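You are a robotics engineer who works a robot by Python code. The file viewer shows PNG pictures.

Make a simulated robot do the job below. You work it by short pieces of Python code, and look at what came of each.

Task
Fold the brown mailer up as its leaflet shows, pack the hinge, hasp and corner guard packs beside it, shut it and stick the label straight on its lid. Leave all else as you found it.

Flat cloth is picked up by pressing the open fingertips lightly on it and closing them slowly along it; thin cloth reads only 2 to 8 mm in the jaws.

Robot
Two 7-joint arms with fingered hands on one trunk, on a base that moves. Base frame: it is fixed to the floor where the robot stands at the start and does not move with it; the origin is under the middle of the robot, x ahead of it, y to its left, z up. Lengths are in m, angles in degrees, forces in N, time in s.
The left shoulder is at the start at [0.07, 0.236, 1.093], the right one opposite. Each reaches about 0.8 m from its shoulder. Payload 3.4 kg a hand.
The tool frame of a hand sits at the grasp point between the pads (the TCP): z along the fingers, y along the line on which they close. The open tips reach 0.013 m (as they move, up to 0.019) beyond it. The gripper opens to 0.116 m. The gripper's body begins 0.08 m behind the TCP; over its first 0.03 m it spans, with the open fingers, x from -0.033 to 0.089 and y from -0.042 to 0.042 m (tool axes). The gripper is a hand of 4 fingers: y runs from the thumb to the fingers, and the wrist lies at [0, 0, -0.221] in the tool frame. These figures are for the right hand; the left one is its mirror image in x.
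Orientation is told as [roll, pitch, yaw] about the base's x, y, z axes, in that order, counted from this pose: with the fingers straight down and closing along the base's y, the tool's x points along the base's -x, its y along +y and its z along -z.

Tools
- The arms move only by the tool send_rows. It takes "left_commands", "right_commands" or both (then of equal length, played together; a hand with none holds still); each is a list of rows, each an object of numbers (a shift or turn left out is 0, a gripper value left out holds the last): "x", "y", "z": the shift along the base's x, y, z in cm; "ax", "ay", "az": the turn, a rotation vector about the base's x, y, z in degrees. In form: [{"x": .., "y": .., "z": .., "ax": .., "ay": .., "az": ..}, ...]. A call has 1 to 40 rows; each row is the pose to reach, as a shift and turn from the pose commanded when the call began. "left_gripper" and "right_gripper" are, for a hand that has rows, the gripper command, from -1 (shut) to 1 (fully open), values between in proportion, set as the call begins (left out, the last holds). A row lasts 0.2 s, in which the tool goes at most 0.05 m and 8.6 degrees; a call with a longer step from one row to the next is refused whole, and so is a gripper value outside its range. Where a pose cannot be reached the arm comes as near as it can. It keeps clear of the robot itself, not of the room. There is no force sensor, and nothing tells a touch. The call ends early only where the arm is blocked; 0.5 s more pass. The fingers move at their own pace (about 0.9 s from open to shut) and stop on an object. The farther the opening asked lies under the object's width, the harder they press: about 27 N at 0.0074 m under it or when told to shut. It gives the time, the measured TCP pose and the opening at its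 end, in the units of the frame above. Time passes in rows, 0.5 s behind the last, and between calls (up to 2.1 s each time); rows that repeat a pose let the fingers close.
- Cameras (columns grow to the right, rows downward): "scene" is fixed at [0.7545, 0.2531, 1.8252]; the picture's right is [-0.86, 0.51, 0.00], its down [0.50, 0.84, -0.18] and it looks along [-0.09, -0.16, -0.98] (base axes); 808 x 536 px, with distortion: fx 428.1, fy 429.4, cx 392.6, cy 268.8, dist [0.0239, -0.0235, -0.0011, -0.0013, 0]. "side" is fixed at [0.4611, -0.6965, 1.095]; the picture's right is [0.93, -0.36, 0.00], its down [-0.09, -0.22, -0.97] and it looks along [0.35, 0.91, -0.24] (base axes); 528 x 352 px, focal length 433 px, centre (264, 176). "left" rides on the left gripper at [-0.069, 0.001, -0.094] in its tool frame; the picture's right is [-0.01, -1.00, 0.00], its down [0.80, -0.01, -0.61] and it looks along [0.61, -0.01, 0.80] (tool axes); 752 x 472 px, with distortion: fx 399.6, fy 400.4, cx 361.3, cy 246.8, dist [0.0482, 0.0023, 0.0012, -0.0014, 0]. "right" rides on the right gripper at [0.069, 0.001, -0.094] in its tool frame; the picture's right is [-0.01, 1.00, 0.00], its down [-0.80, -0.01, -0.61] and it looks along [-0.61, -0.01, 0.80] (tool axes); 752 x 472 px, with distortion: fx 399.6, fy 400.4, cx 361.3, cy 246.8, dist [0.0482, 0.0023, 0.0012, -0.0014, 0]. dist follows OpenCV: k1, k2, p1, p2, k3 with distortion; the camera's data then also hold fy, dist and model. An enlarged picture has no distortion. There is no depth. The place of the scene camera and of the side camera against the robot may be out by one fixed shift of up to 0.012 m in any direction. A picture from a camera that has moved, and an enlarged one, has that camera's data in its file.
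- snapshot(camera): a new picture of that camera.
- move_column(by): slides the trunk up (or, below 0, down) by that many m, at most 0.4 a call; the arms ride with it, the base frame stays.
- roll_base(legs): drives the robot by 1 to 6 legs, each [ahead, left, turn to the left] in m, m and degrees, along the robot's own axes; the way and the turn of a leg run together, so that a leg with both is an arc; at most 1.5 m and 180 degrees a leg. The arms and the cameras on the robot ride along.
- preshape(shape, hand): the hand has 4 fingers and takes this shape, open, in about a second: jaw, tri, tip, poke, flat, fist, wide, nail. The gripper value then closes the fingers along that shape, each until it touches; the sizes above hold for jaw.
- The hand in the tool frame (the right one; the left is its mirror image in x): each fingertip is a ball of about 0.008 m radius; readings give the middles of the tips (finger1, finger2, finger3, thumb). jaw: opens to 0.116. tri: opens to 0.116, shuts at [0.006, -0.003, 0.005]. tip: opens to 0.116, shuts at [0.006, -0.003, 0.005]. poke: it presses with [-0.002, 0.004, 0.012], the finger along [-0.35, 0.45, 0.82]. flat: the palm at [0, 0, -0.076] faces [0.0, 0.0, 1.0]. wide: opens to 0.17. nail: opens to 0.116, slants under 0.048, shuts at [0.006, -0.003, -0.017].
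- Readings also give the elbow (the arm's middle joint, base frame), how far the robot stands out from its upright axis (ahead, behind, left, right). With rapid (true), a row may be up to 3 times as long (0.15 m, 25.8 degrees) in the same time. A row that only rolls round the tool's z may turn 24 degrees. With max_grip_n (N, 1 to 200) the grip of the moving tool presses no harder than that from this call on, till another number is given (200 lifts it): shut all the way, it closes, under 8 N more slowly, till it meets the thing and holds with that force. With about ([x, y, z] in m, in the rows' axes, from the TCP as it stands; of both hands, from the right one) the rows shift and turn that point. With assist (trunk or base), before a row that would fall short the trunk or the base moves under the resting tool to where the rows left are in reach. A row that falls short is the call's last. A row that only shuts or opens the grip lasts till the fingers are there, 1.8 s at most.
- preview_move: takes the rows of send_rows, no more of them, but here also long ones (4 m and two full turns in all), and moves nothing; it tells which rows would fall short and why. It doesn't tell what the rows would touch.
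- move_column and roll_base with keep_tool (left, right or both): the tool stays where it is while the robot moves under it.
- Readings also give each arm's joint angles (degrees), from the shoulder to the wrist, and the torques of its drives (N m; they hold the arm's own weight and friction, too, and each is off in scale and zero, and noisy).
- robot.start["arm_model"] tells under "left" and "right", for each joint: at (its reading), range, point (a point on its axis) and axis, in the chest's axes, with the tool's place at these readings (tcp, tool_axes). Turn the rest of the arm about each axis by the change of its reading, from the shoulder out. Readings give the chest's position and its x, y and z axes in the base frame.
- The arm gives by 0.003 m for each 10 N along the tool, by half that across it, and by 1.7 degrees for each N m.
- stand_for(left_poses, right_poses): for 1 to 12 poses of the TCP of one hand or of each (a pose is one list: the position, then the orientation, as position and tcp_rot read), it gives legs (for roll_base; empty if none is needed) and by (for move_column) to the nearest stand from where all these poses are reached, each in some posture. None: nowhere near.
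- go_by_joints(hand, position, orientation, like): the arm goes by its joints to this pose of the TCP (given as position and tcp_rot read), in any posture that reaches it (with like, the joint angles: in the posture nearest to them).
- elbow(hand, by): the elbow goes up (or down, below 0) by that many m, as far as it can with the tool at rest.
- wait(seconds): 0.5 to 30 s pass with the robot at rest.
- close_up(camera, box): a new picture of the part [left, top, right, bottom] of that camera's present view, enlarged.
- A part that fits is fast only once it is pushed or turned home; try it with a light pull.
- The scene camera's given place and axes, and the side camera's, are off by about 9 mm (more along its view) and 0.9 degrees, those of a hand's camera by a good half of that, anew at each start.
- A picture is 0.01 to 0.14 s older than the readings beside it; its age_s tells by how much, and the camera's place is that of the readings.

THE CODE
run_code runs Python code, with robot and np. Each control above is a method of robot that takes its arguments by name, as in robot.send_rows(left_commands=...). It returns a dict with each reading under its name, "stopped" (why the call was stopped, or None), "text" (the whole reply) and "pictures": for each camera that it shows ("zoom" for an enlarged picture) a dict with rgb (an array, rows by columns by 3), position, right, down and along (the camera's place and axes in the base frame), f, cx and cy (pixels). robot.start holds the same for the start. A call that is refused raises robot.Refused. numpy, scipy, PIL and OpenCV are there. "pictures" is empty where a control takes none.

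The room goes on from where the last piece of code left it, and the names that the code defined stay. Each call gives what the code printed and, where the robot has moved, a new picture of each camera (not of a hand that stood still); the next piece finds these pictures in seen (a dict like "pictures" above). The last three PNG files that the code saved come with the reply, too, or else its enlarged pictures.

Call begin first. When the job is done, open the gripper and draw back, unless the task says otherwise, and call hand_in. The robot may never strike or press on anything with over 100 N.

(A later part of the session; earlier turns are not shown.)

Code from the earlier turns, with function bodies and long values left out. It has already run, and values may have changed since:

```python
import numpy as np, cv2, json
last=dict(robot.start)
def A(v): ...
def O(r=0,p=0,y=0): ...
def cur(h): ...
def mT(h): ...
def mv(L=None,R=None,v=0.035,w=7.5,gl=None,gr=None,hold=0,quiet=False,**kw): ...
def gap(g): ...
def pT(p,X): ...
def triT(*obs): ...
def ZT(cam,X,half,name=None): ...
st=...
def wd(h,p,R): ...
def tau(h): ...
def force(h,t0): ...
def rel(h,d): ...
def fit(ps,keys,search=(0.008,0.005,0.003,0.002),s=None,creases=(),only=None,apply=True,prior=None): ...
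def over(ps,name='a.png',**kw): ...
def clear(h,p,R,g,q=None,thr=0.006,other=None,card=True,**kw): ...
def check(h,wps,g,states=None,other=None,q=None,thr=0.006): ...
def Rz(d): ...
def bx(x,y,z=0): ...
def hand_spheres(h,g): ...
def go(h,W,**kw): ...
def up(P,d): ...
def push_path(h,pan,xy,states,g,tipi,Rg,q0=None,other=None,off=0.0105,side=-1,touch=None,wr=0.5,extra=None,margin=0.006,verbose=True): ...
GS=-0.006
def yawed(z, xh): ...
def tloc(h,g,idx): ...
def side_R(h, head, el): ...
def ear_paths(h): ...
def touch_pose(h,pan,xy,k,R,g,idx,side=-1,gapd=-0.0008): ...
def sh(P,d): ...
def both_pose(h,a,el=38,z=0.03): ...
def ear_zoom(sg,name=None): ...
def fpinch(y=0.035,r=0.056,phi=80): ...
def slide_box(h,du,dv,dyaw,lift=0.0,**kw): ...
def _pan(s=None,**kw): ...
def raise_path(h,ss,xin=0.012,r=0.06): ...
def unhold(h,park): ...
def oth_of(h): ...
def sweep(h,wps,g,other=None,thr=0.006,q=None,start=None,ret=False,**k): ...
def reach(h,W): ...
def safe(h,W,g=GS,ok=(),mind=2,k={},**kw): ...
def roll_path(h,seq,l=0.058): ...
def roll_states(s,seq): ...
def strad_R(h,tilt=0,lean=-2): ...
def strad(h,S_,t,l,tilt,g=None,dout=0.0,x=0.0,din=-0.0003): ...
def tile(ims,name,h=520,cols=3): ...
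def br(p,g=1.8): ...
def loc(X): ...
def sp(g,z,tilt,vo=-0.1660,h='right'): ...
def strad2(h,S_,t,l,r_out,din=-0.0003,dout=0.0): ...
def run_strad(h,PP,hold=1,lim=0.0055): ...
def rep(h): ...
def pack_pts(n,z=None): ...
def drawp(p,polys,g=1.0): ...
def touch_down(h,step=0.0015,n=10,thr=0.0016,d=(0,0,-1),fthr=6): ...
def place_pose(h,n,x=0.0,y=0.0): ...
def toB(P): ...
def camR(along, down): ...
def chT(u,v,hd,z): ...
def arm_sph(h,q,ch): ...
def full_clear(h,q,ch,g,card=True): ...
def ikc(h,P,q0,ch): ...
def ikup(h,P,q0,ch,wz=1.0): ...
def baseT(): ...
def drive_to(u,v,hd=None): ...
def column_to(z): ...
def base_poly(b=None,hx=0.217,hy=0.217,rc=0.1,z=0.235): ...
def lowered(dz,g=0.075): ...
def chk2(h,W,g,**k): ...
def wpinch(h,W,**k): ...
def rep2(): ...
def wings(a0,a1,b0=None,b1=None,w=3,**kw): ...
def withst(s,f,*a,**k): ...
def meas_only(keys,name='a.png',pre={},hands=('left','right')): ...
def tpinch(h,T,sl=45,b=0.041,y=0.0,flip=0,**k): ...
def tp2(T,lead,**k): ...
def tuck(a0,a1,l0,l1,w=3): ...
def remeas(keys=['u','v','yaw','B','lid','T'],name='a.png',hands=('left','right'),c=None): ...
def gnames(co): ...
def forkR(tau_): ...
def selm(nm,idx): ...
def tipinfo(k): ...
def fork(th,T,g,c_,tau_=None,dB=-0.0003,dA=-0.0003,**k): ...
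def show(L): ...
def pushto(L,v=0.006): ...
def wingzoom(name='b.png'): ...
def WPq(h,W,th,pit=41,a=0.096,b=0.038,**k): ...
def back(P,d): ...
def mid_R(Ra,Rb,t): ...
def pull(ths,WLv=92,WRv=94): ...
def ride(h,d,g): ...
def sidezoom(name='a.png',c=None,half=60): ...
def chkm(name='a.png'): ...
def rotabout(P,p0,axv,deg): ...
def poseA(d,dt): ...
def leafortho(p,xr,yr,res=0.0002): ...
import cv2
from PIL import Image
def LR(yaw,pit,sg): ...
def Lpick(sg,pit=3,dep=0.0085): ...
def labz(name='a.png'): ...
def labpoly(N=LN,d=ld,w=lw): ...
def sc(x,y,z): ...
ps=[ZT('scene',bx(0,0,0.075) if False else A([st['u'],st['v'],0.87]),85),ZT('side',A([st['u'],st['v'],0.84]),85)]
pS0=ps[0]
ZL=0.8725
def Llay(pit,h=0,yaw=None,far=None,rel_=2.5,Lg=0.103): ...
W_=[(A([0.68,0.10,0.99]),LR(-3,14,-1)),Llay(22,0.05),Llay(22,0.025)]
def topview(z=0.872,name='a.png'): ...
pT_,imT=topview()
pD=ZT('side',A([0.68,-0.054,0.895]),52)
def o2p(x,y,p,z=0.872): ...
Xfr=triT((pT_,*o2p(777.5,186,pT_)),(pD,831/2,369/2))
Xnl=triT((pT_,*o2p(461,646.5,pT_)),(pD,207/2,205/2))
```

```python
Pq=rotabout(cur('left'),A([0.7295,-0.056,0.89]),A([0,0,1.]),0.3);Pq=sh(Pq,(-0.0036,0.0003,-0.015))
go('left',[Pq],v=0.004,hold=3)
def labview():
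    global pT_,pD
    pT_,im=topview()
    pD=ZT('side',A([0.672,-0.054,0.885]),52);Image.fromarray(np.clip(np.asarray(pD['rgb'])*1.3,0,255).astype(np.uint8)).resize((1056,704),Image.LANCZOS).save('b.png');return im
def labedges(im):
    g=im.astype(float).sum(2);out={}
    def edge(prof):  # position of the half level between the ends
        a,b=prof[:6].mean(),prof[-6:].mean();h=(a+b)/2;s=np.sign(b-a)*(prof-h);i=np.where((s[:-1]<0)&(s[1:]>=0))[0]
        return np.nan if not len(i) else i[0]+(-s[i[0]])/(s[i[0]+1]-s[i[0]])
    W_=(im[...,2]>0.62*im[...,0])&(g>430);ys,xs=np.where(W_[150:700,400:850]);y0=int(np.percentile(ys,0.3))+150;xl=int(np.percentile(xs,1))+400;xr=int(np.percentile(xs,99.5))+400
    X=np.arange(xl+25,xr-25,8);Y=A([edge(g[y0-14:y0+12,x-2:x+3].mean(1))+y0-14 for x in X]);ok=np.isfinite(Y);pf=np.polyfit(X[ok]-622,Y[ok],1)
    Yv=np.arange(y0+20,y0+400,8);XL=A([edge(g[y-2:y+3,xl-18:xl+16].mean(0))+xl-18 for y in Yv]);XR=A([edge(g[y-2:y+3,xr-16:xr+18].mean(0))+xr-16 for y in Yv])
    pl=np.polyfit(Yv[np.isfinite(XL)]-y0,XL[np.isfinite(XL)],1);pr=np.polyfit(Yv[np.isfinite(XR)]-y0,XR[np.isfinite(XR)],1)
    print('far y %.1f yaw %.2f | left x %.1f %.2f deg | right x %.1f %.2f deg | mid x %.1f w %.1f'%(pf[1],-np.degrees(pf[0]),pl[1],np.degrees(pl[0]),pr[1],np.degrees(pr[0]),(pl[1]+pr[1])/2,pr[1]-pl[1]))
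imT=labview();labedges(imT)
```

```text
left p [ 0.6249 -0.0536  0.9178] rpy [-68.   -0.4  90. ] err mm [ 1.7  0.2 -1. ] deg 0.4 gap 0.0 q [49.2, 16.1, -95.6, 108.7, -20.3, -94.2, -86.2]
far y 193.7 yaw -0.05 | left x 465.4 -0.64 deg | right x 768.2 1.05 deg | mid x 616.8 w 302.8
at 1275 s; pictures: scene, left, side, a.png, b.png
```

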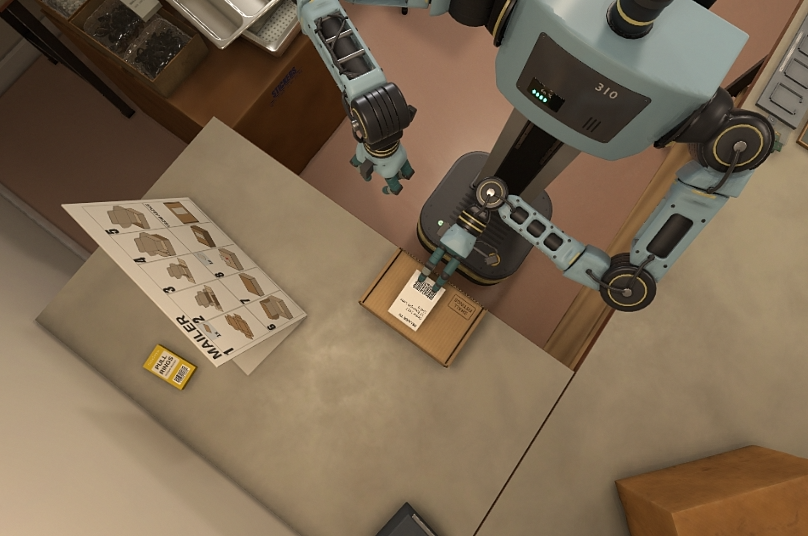

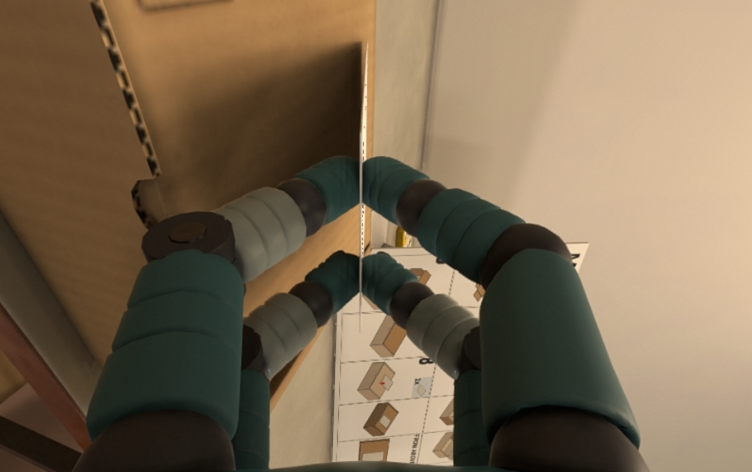

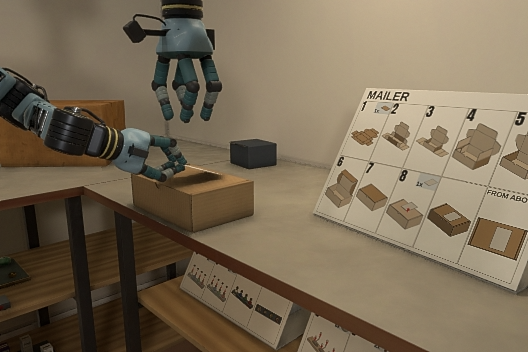

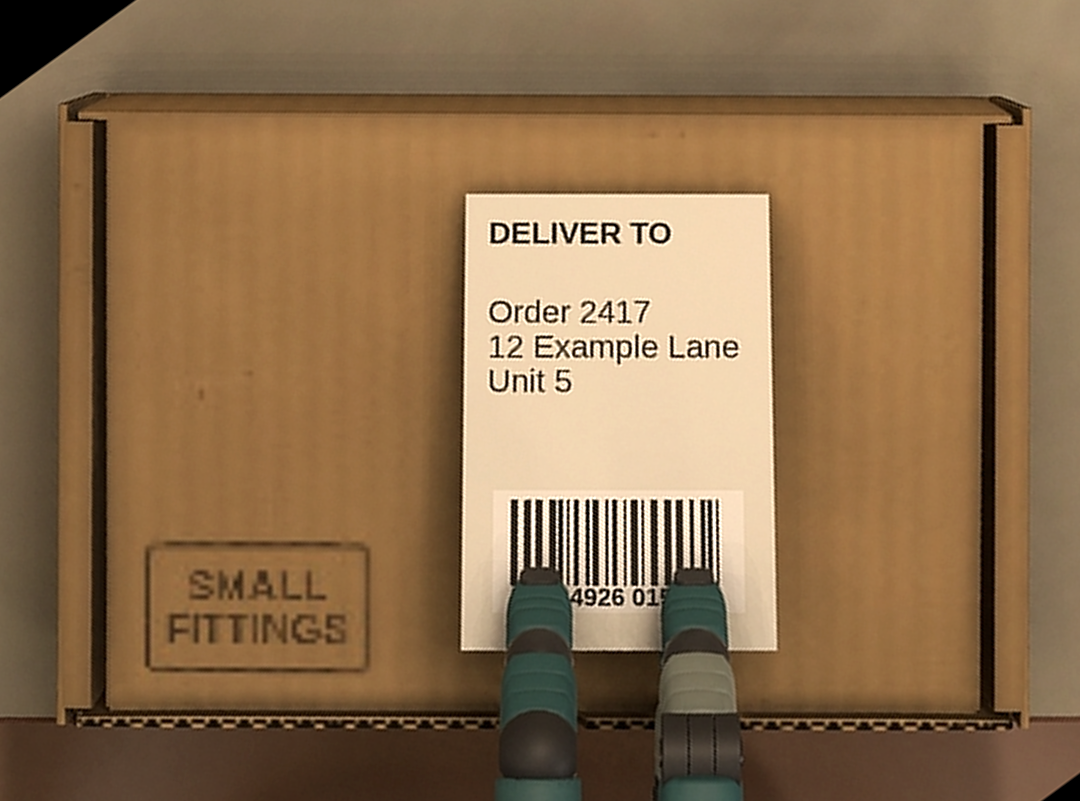

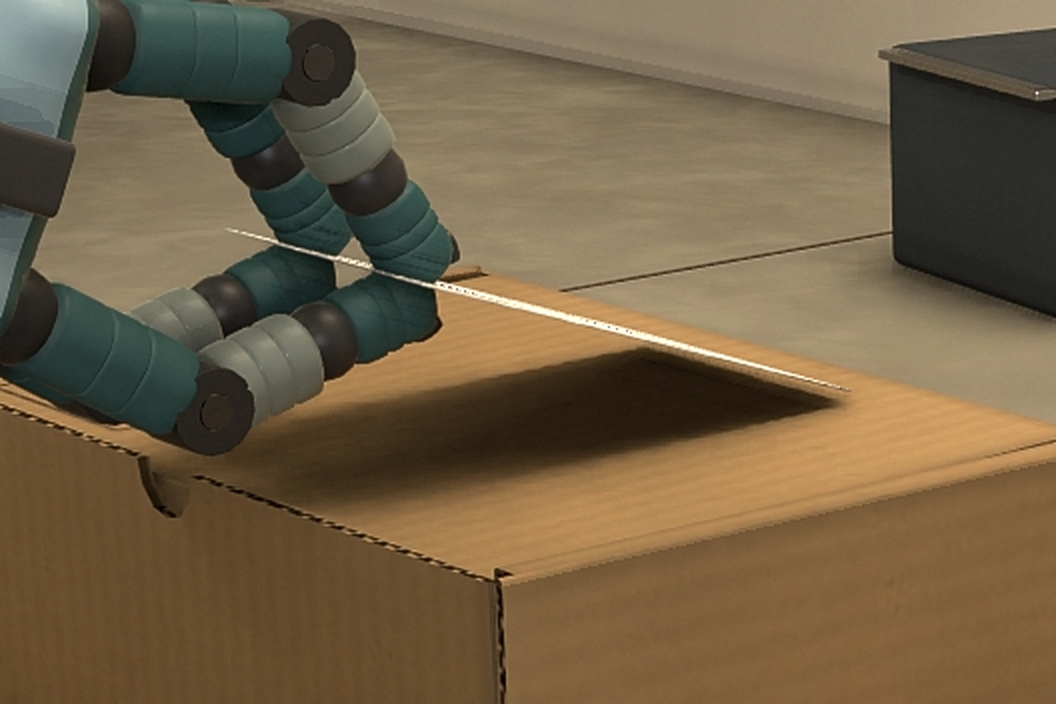

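```python
Pq=rotabout(cur('left'),A([0.726,-0.055,0.875]),A([0,0,1.]),-0.12);Pq=sh(Pq,(0,-0.0011,-0.001))
go('left',[Pq],v=0.002,hold=3)
imT=labview();labedges(imT)
print(triT((pT_,*o2p(772,195,pT_)),(pD,850/2,392/2)))
C_,r_,nm_=hand_spheres('right',GS)
for c,r,n in zip(C_,r_,nm_):
    if n.startswith(('tip','nail')): print(n,c.round(4),r)
RP=forkR(8);nB=A([c for c,n in zip(C_,nm_) if n in('nail2','nail3')]).mean(0);rn=[r for r,n in zip(r_,nm_) if n=='nail2'][0]
Xc=A([0.7150,-0.0555,0.8766]);nrm=A([np.sin(np.radians(20)),0,np.cos(np.radians(20))])
PRp=(Xc+nrm*rn-RP@nB,RP);print(PRp[0])
W_=[(A([0.60,-0.20,1.03]),O(0,0,-45)),(A([0.71,-0.08,0.99]),RP),sh(PRp,(0,0,0.03)),PRp]
check('right',W_,GS,other=oth_of('right'));sweep('right',W_,GS,oth_of('right'));print(reach('right',W_))
```

```text
left p [ 0.6238 -0.0549  0.917 ] rpy [-68.   -0.4  90. ] err mm [ 0.6 -0.2 -0.8] deg 0.4 gap 0.0 q [49.1, 15.9, -95.6, 108.5, -20.4, -94.2, -86.1]
far y 194.7 yaw -0.07 | left x 469.0 -0.65 deg | right x 771.6 1.05 deg | mid x 620.3 w 302.6
(array([ 0.7263, -0.0927,  0.8755]), [0.0002, 0.0002])
tip0 [0.019 0.005 0.005] 0.0085
nail0 [0.019  0.0044 0.0161] 0.0025
tip1 [-0.019  0.005  0.005] 0.0085
nail1 [-0.019   0.0044  0.0161] 0.0025
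tip2 [-0.019 -0.005  0.005] 0.0085
nail2 [-0.019  -0.0044  0.0161] 0.0025
tip3 [ 0.019 -0.005  0.005] 0.0085
nail3 [ 0.019  -0.0044  0.0161] 0.0025
[ 0.7179 -0.0555  0.8955]
0 [ 0.6  -0.2   1.03] d 0.387 [ 93  46 -86 108  94 -95  17]  []
1 [ 0.71 -0.08  0.99] d 0.497 [ 90  16 -90  73  83 -86  58]  []
2 [ 0.718 -0.056  0.925] d 0.519 [ 84   9 -93  65  80 -79  57]  []
3 [ 0.718 -0.056  0.895] d 0.523 [ 81   8 -95  62  78 -76  57]  ['nail2-lid:1', 'prox2-other:23']
sweep right [(23.0, 'prox2-other wp3'), (1.0, 'nail2-lid wp3')]
True
at 1276 s; pictures: scene, side, a.png, b.png
```

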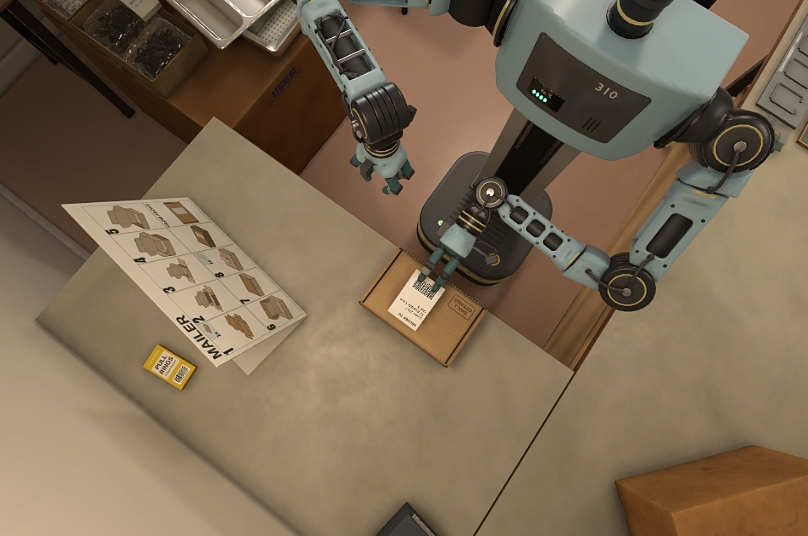

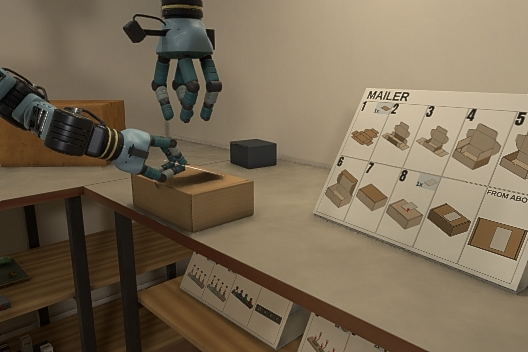

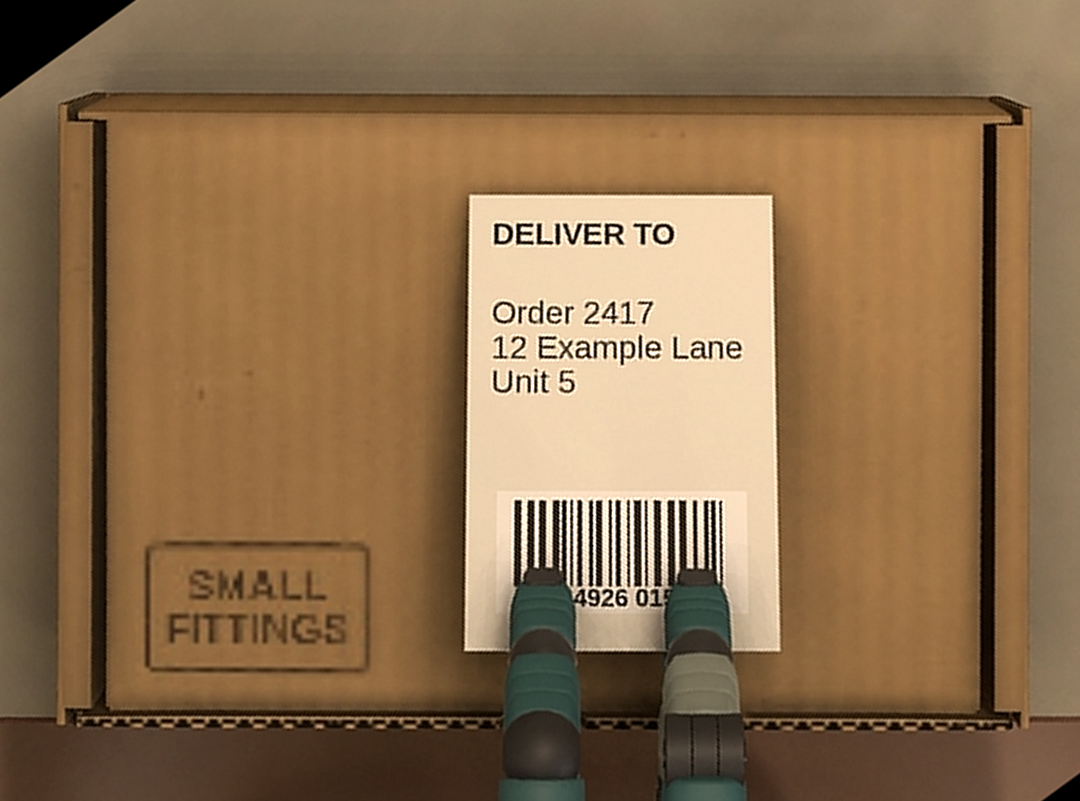

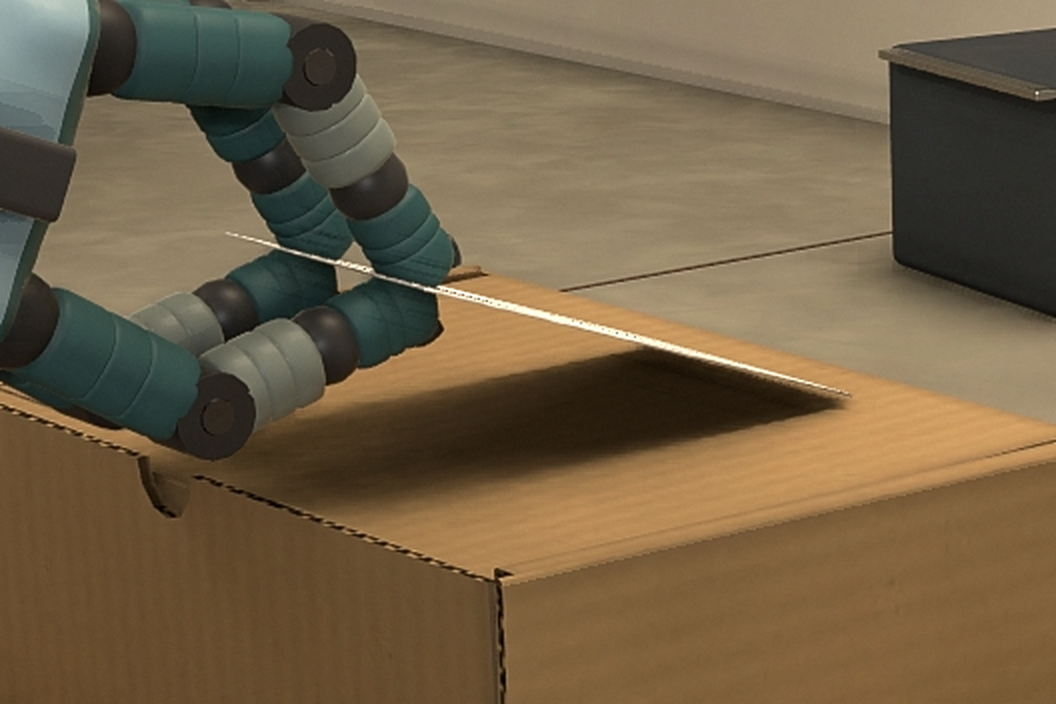

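```python
tL=tau('left')
go('left',[sh(cur('left'),(0,-0.0003,-0.0024))],v=0.002,hold=3);print(force('left',tL).round(1))
imT=labview();labedges(imT)
safe('right',W_[:3],g=GS,gr=-1,v=0.02,max_grip_n=12)
go('right',[sh(PRp,(0,0,0.012))],v=0.005,hold=2)
print(mT('left')[0].round(4))
def sidelab(name='c.png'):
    global pD
    pD=ZT('side',A([0.675,-0.054,0.89]),52);Image.fromarray(np.clip(np.asarray(pD['rgb'])*1.3,0,255).astype(np.uint8)).resize((1056,704),Image.LANCZOS).save(name)
sidelab()
```

```text
left p [ 0.6256 -0.0559  0.9148] rpy [-68.   -0.4  90. ] err mm [ 2.4 -0.9 -0.6] deg 0.4 gap 0.0 q [49.1, 15.7, -95.7, 107.9, -20.5, -93.9, -85.9]
[-0.3  0.1  0.3]
far y 190.3 yaw -0.07 | left x 473.1 -0.65 deg | right x 775.1 1.05 deg | mid x 624.1 w 302.1
right p [ 0.7185 -0.0559  0.9084] rpy [  7.8   0.  -90.1] err mm [ 0.6 -0.4  0.9] deg 0.2 gap 0.0001 q [81.2, 9.7, -92.5, 65.0, 77.0, -78.3, 57.2]
[ 0.6258 -0.0542  0.9148]
at 1283 s; pictures: scene, right, side, a.png, b.png, c.png
```

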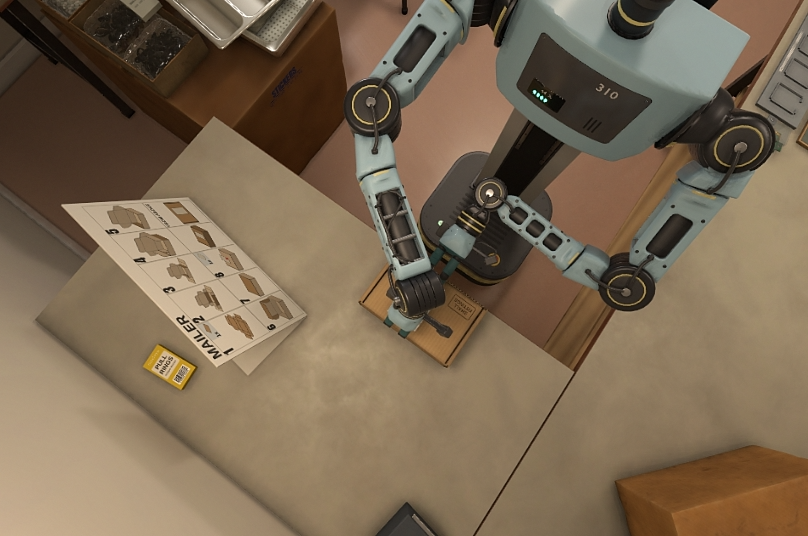

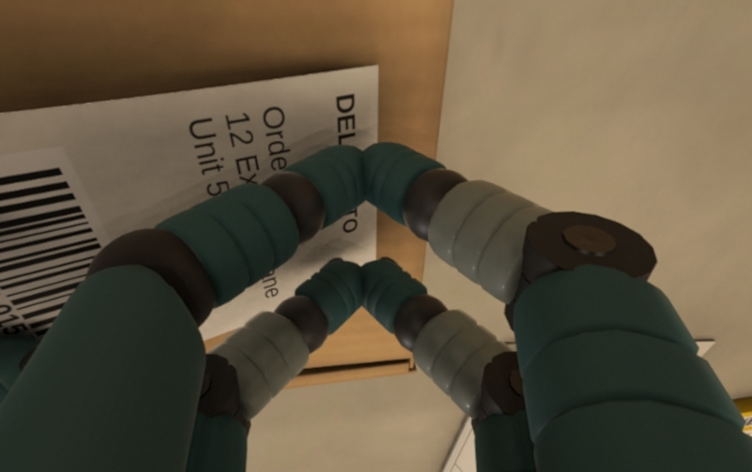

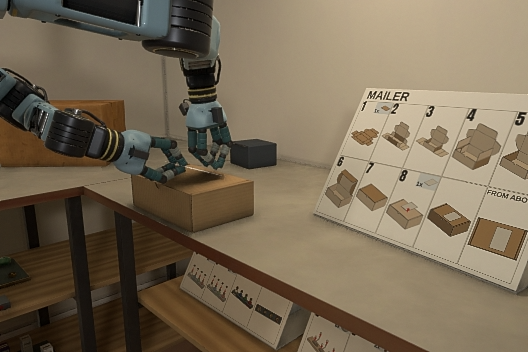

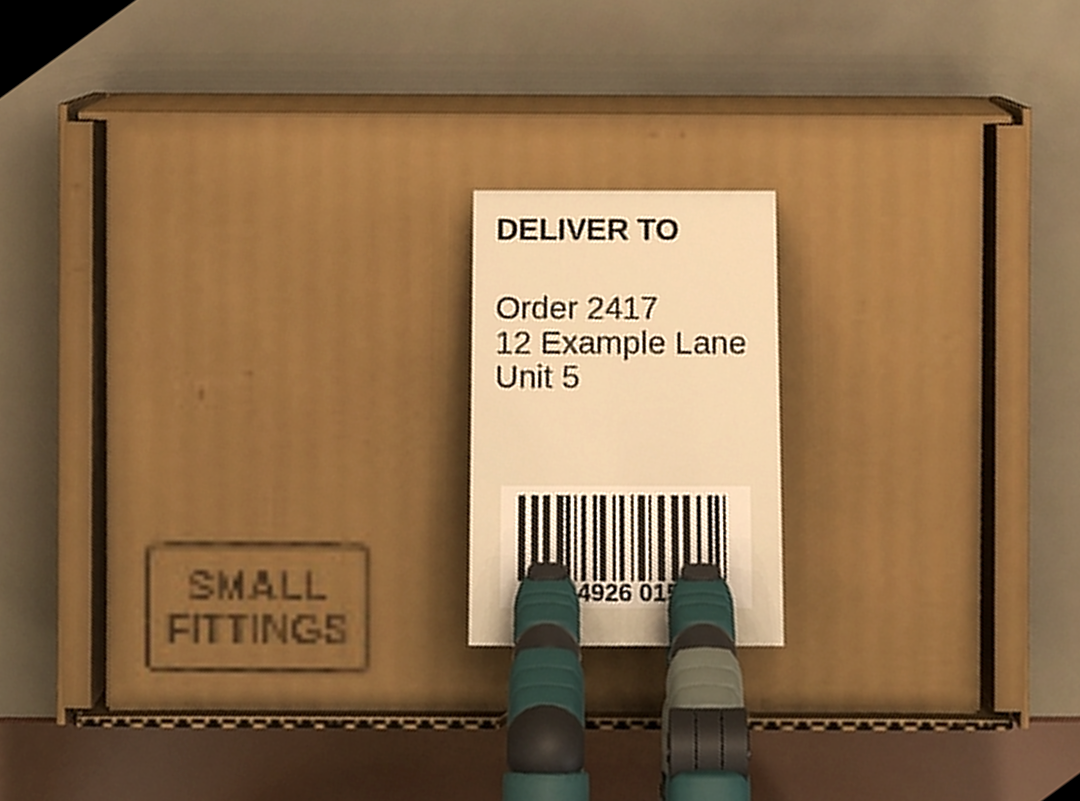

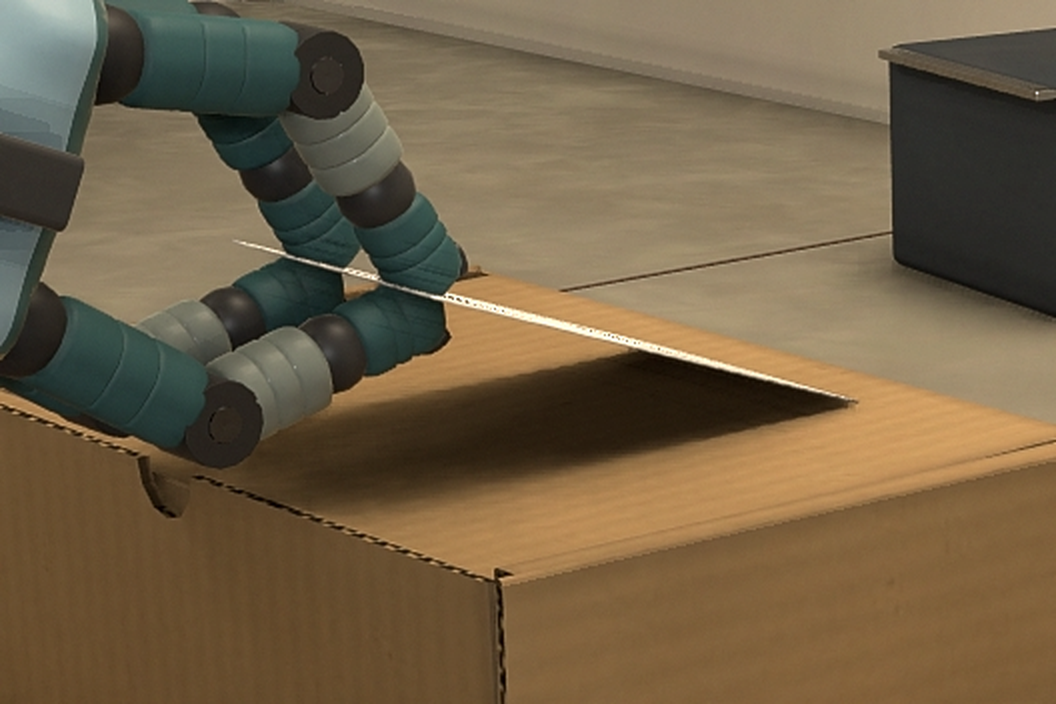

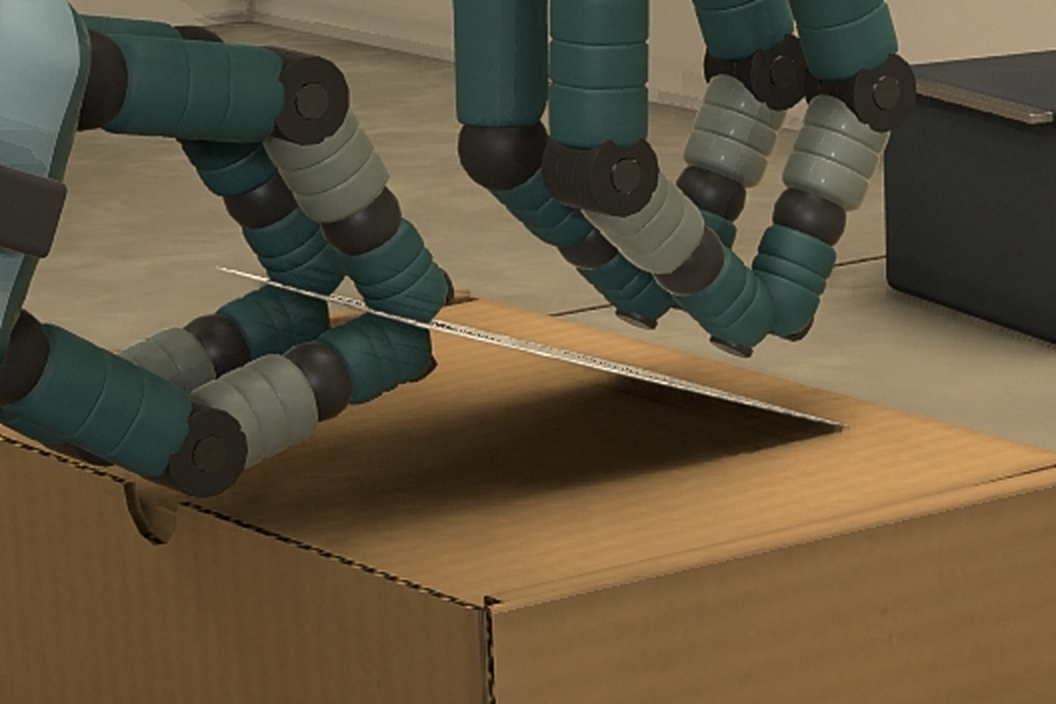

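```python
go('right',[sh(PRp,(0.003,0,0.007))],v=0.003,hold=2)
t0=tau('right');tL=tau('left')
for i in range(9):
    go('right',[rel('right',(0,0,-0.0012))],quiet=True)
    F=force('right',t0);print(round(cur('right')[0][2],4),mT('right')[0].round(4),F.round(1))
    if F[2]>3.0: break
sidelab()
```

```text
right p [ 0.7218 -0.0558  0.9021] rpy [  7.8   0.  -90.2] err mm [ 0.9 -0.3 -0.4] deg 0.2 gap 0.0001 q [80.6, 9.0, -92.6, 63.2, 76.8, -77.8, 56.3]
0.9013 [ 0.721  -0.0555  0.9008] [ 0.2  0.1 -0.8]
0.9001 [ 0.721  -0.055   0.8984] [-0.6  0.   0.7]
0.8989 [ 0.721  -0.0549  0.8982] [-1.  -0.1  2.2]
0.8977 [ 0.721  -0.056   0.8965] [-0.1 -0.3  0.2]
0.8965 [ 0.7213 -0.055   0.8954] [-0.6 -0.3  2.6]
0.8953 [ 0.722  -0.056   0.8956] [-0.5 -0.6  4.9]
at 1287 s; pictures: scene, right, side, c.png
```

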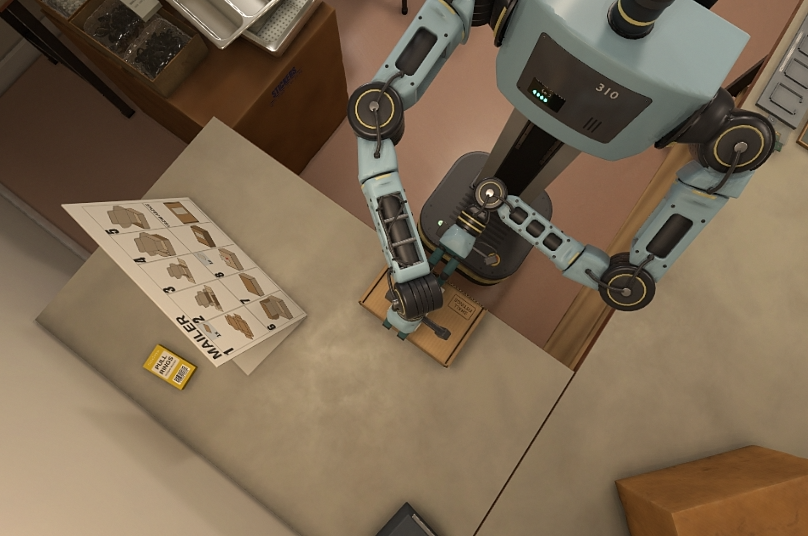

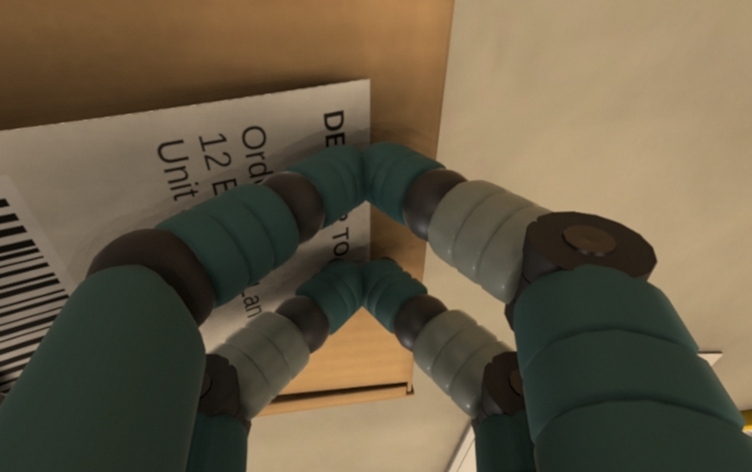

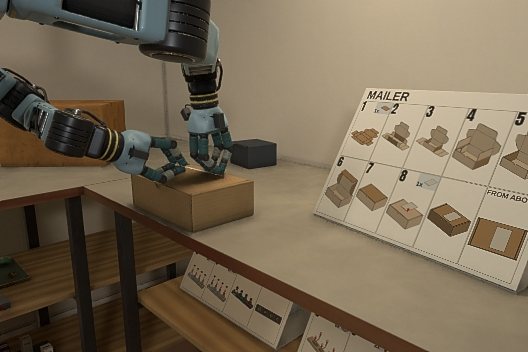

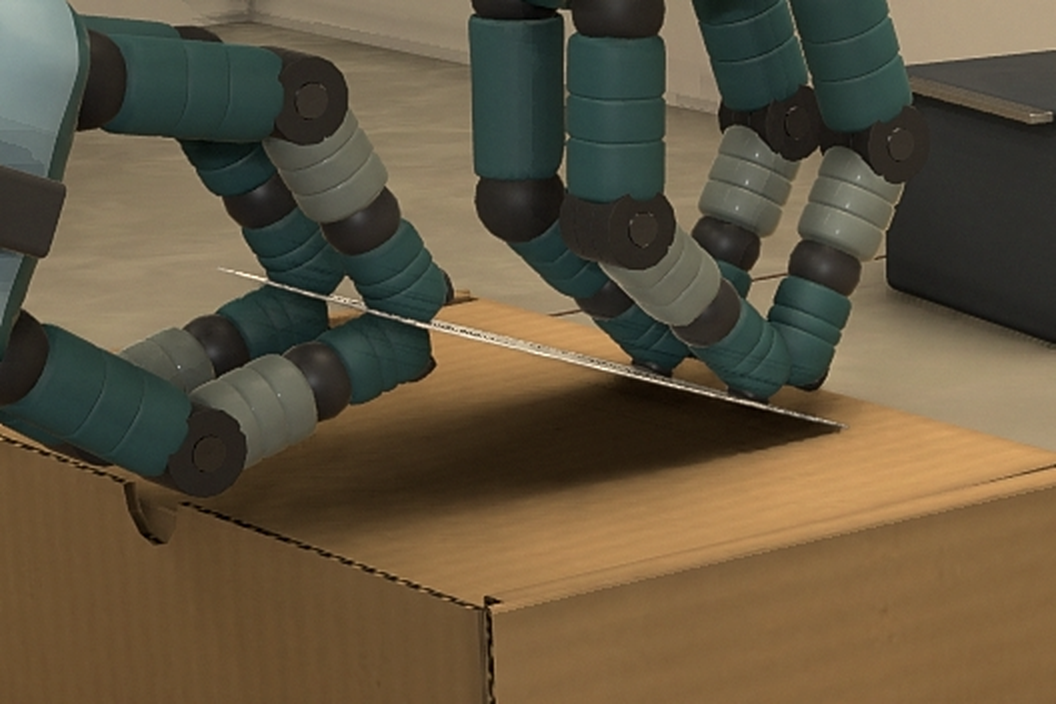

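```python
tL=tau('left')
mv(gl=gap(0.007),hold=3,quiet=True)
print(last['left_finger_gap'],force('left',tL).round(1),force('right',t0).round(1))
mv(L=[rel('left',(-0.007,0,-0.002))],R=[rel('right',(0,0,-0.0009))],v=0.002,hold=1,quiet=True)
print(force('left',tL).round(1),force('right',t0).round(1))
sidelab()
```

```text
0.0054 [ 0.7  0.1 -0.1] [ 0.1 -0.3  3.3]
[ 1.  -0.3 -0.4] [-0.   0.   2.7]
at 1291 s; pictures: scene, left, side, c.png
```

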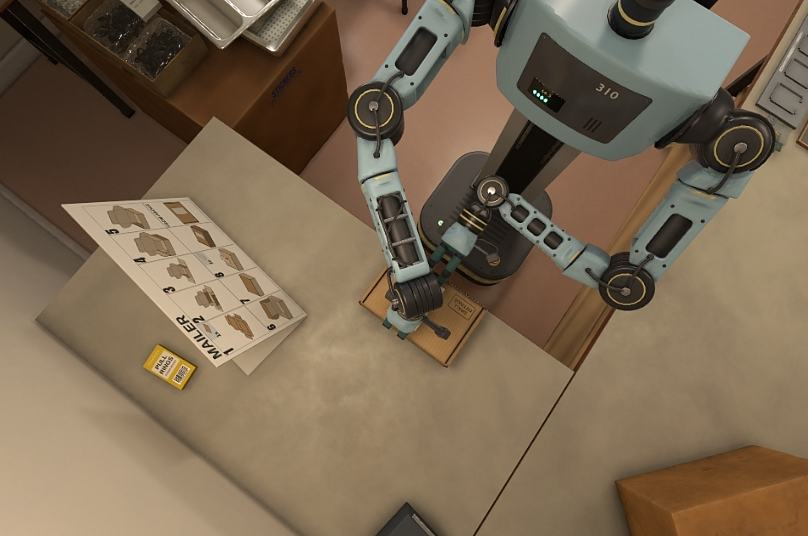

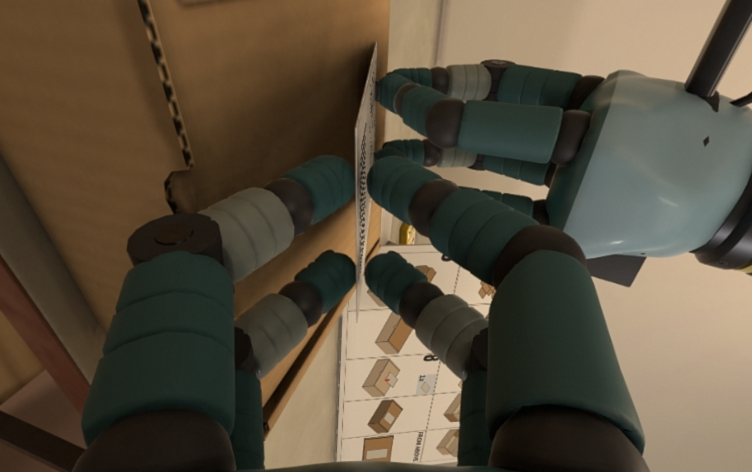

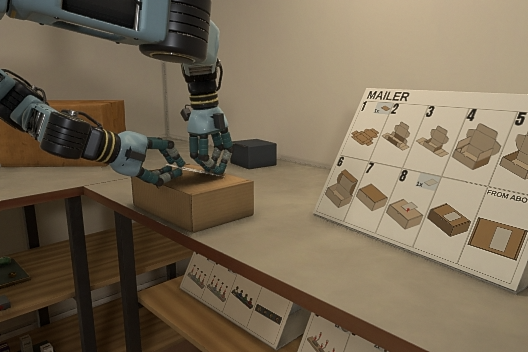

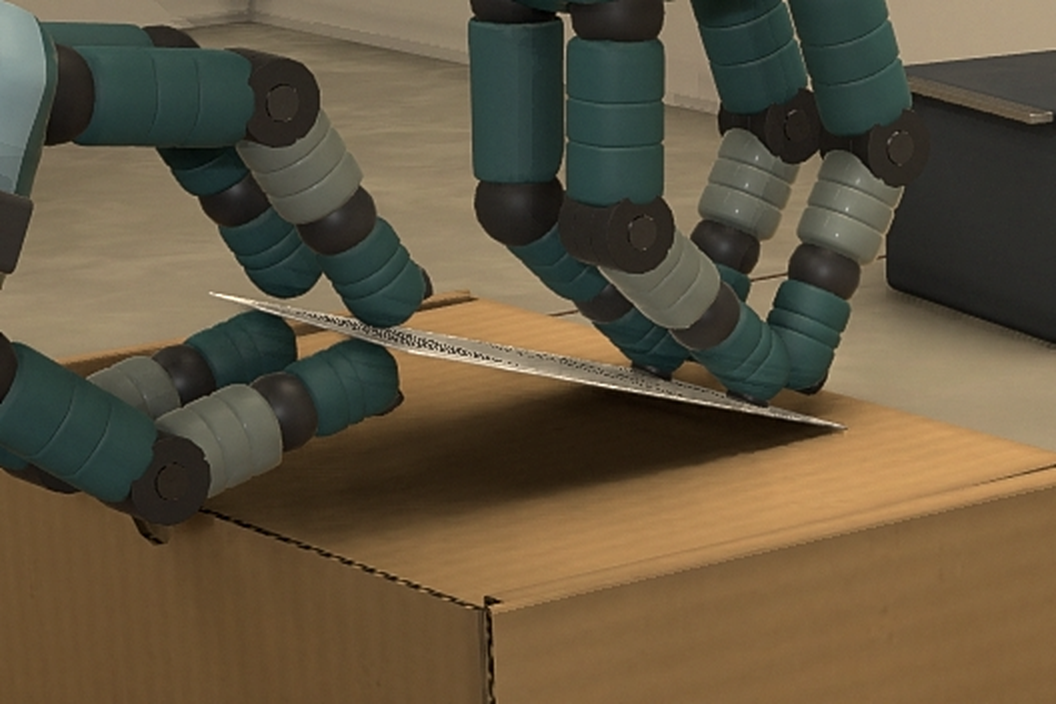

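```python
mv(L=[rel('left',(-0.008,0,-0.0025))],R=[rel('right',(0,0,-0.0011))],v=0.0015,hold=1,quiet=True)
print(force('left',tL).round(1),force('right',t0).round(1));sidelab('b.png')
mv(L=[rel('left',(-0.010,0,-0.002))],R=[rel('right',(0,0,-0.0016))],v=0.0015,hold=2,quiet=True)
print(force('left',tL).round(1),force('right',t0).round(1))
sidelab()
```

```text
[ 2.4 -0.7 -1. ] [ 0.7 -0.5  3.5]
[0.9 0.  0. ] [ 0.2 -0.5  2.8]
at 1294 s; pictures: scene, left, side, b.png, c.png
```

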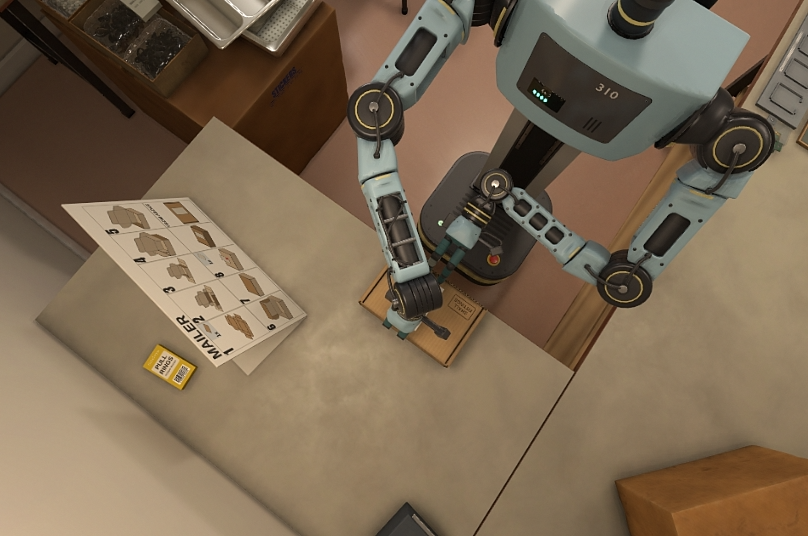

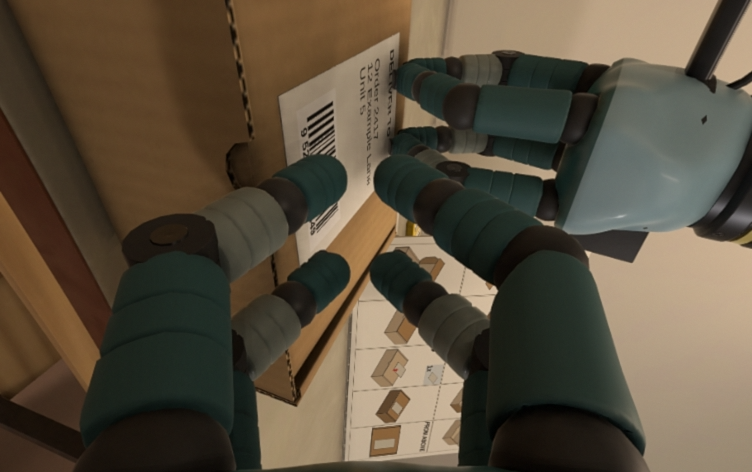

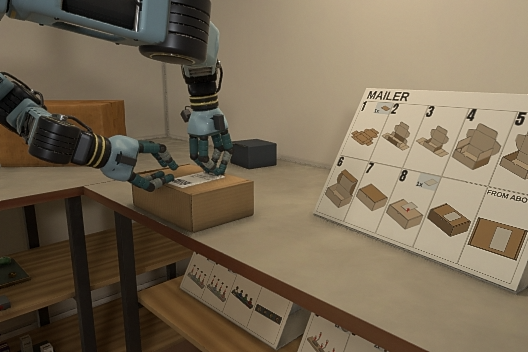

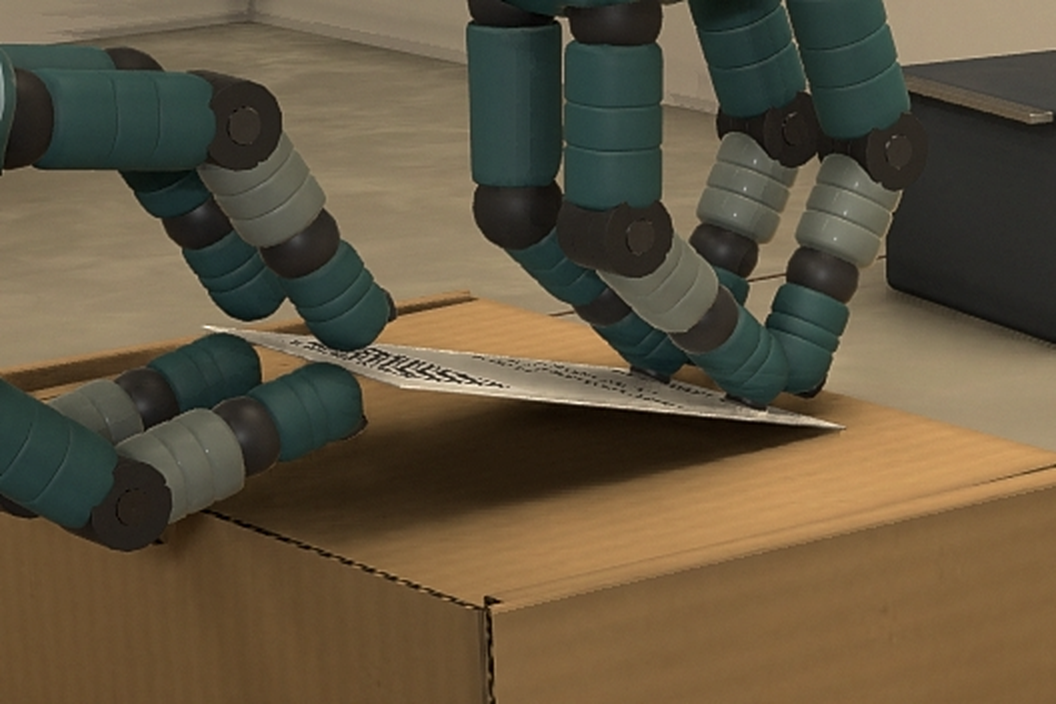

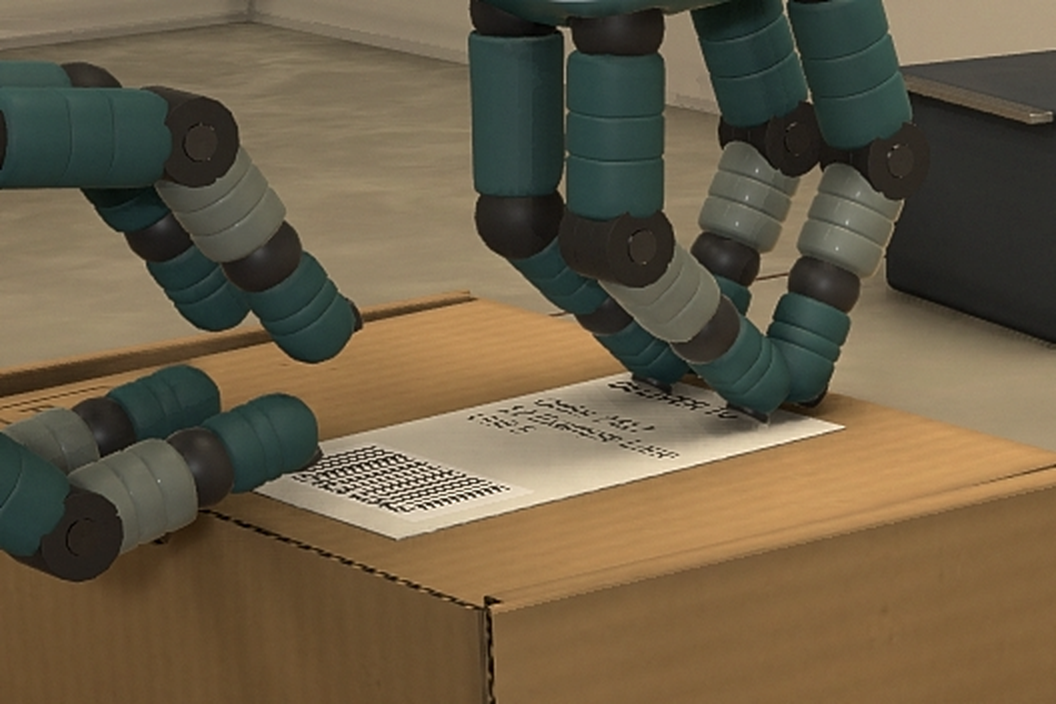

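```python
go('left',[rel('left',(-0.025,0,0.004))],v=0.008,quiet=True)
safe('left',[(A([0.56,0.03,0.95]),cur('left')[1]),(A([0.60,0.17,0.98]),LR(-3,25,-1))],g=0.01)
go('right',[rel('right',(0,0,0.02))],v=0.005,quiet=True)
safe('right',[(A([0.69,-0.10,0.97]),RP),(A([0.62,-0.24,0.98]),O(0,0,-45))],g=GS)
imT=labview();labedges(imT)
```

```text
left hand would fall short: row 2 (row 2: joint 4 at its end (1 is at the shoulder); short by 0.046 m and 1.0 degrees; the last pose is in reach with the trunk moved by 0.05 m; with assist the robot looks for a place from which the rows are in reach)
left fingertips at the last pose, as now bent (base frame): [[0.48, 0.409, 0.966], [0.493, 0.374, 0.967], [0.502, 0.377, 0.987], [0.49, 0.412, 0.988]]
Traceback (most recent call last):
  File "code223", line 2, in <module>
    safe('left',[(A([0.56,0.03,0.95]),cur('left')[1]),(A([0.60,0.17,0.98]),LR(-3,25,-1))],g=0.01)
    ~~~~^^^^^^^^^^^^^^^^^^^^^^^^^^^^^^^^^^^^^^^^^^^^^^^^^^^^^^^^^^^^^^^^^^^^^^^^^^^^^^^^^^^^^^^^^
  File "code73", line 24, in safe
    assert reach(h,W)
           ~~~~~^^^^^
AssertionError
at 1296 s; pictures: scene, left, side
```

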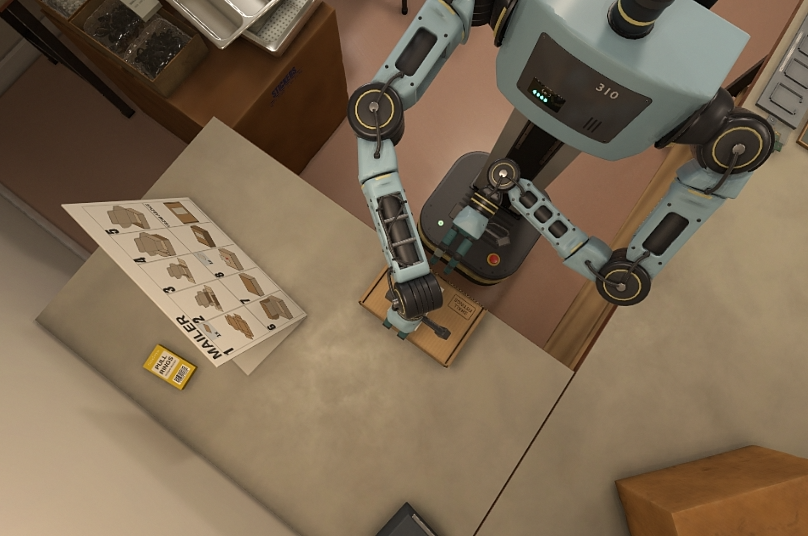

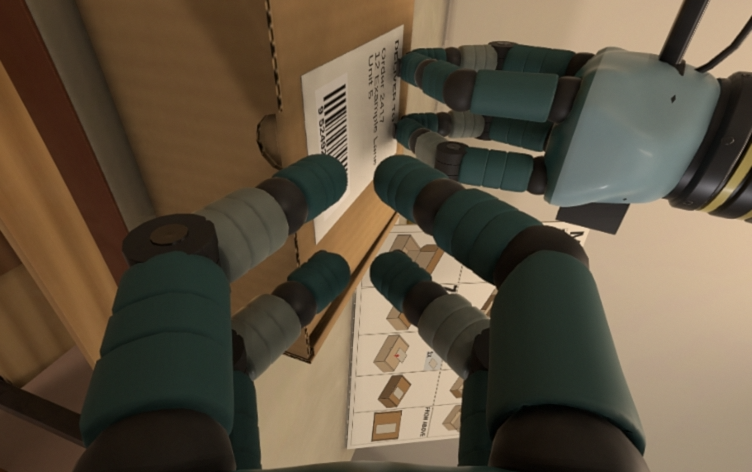

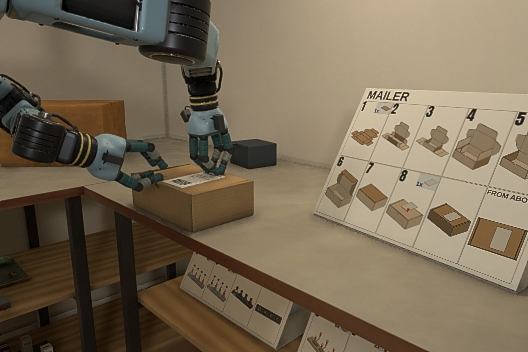

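```python
W_=[(A([0.575,0.0,0.945]),cur('left')[1]),(A([0.64,0.12,0.96]),LR(-3,22,-1)),(A([0.70,0.19,0.96]),LR(-3,25,-1))]
check('left',W_,0.01,other=oth_of('left'));safe('left',W_,g=0.01)
go('right',[rel('right',(0,0,0.02))],v=0.005,quiet=True)
safe('right',[(A([0.69,-0.10,0.97]),RP),(A([0.62,-0.24,0.98]),O(0,0,-45))],g=GS)
imT=labview();labedges(imT)
```

```text
0 [0.575 0.    0.945] d 0.31 [  48   28  -98  127  -24 -101  -87]  []
1 [0.64 0.12 0.96] d 0.283 [ 56  58 -95 133 -17 -74 -84]  []
2 [0.7  0.19 0.96] d 0.322 [ 62  67 -92 124  -6 -55 -87]  []
far y 194.6 yaw 0.42 | left x 468.9 0.49 deg | right x 770.9 0.34 deg | mid x 619.9 w 302.0
at 1303 s; pictures: scene, right, left, side, a.png, b.png
```

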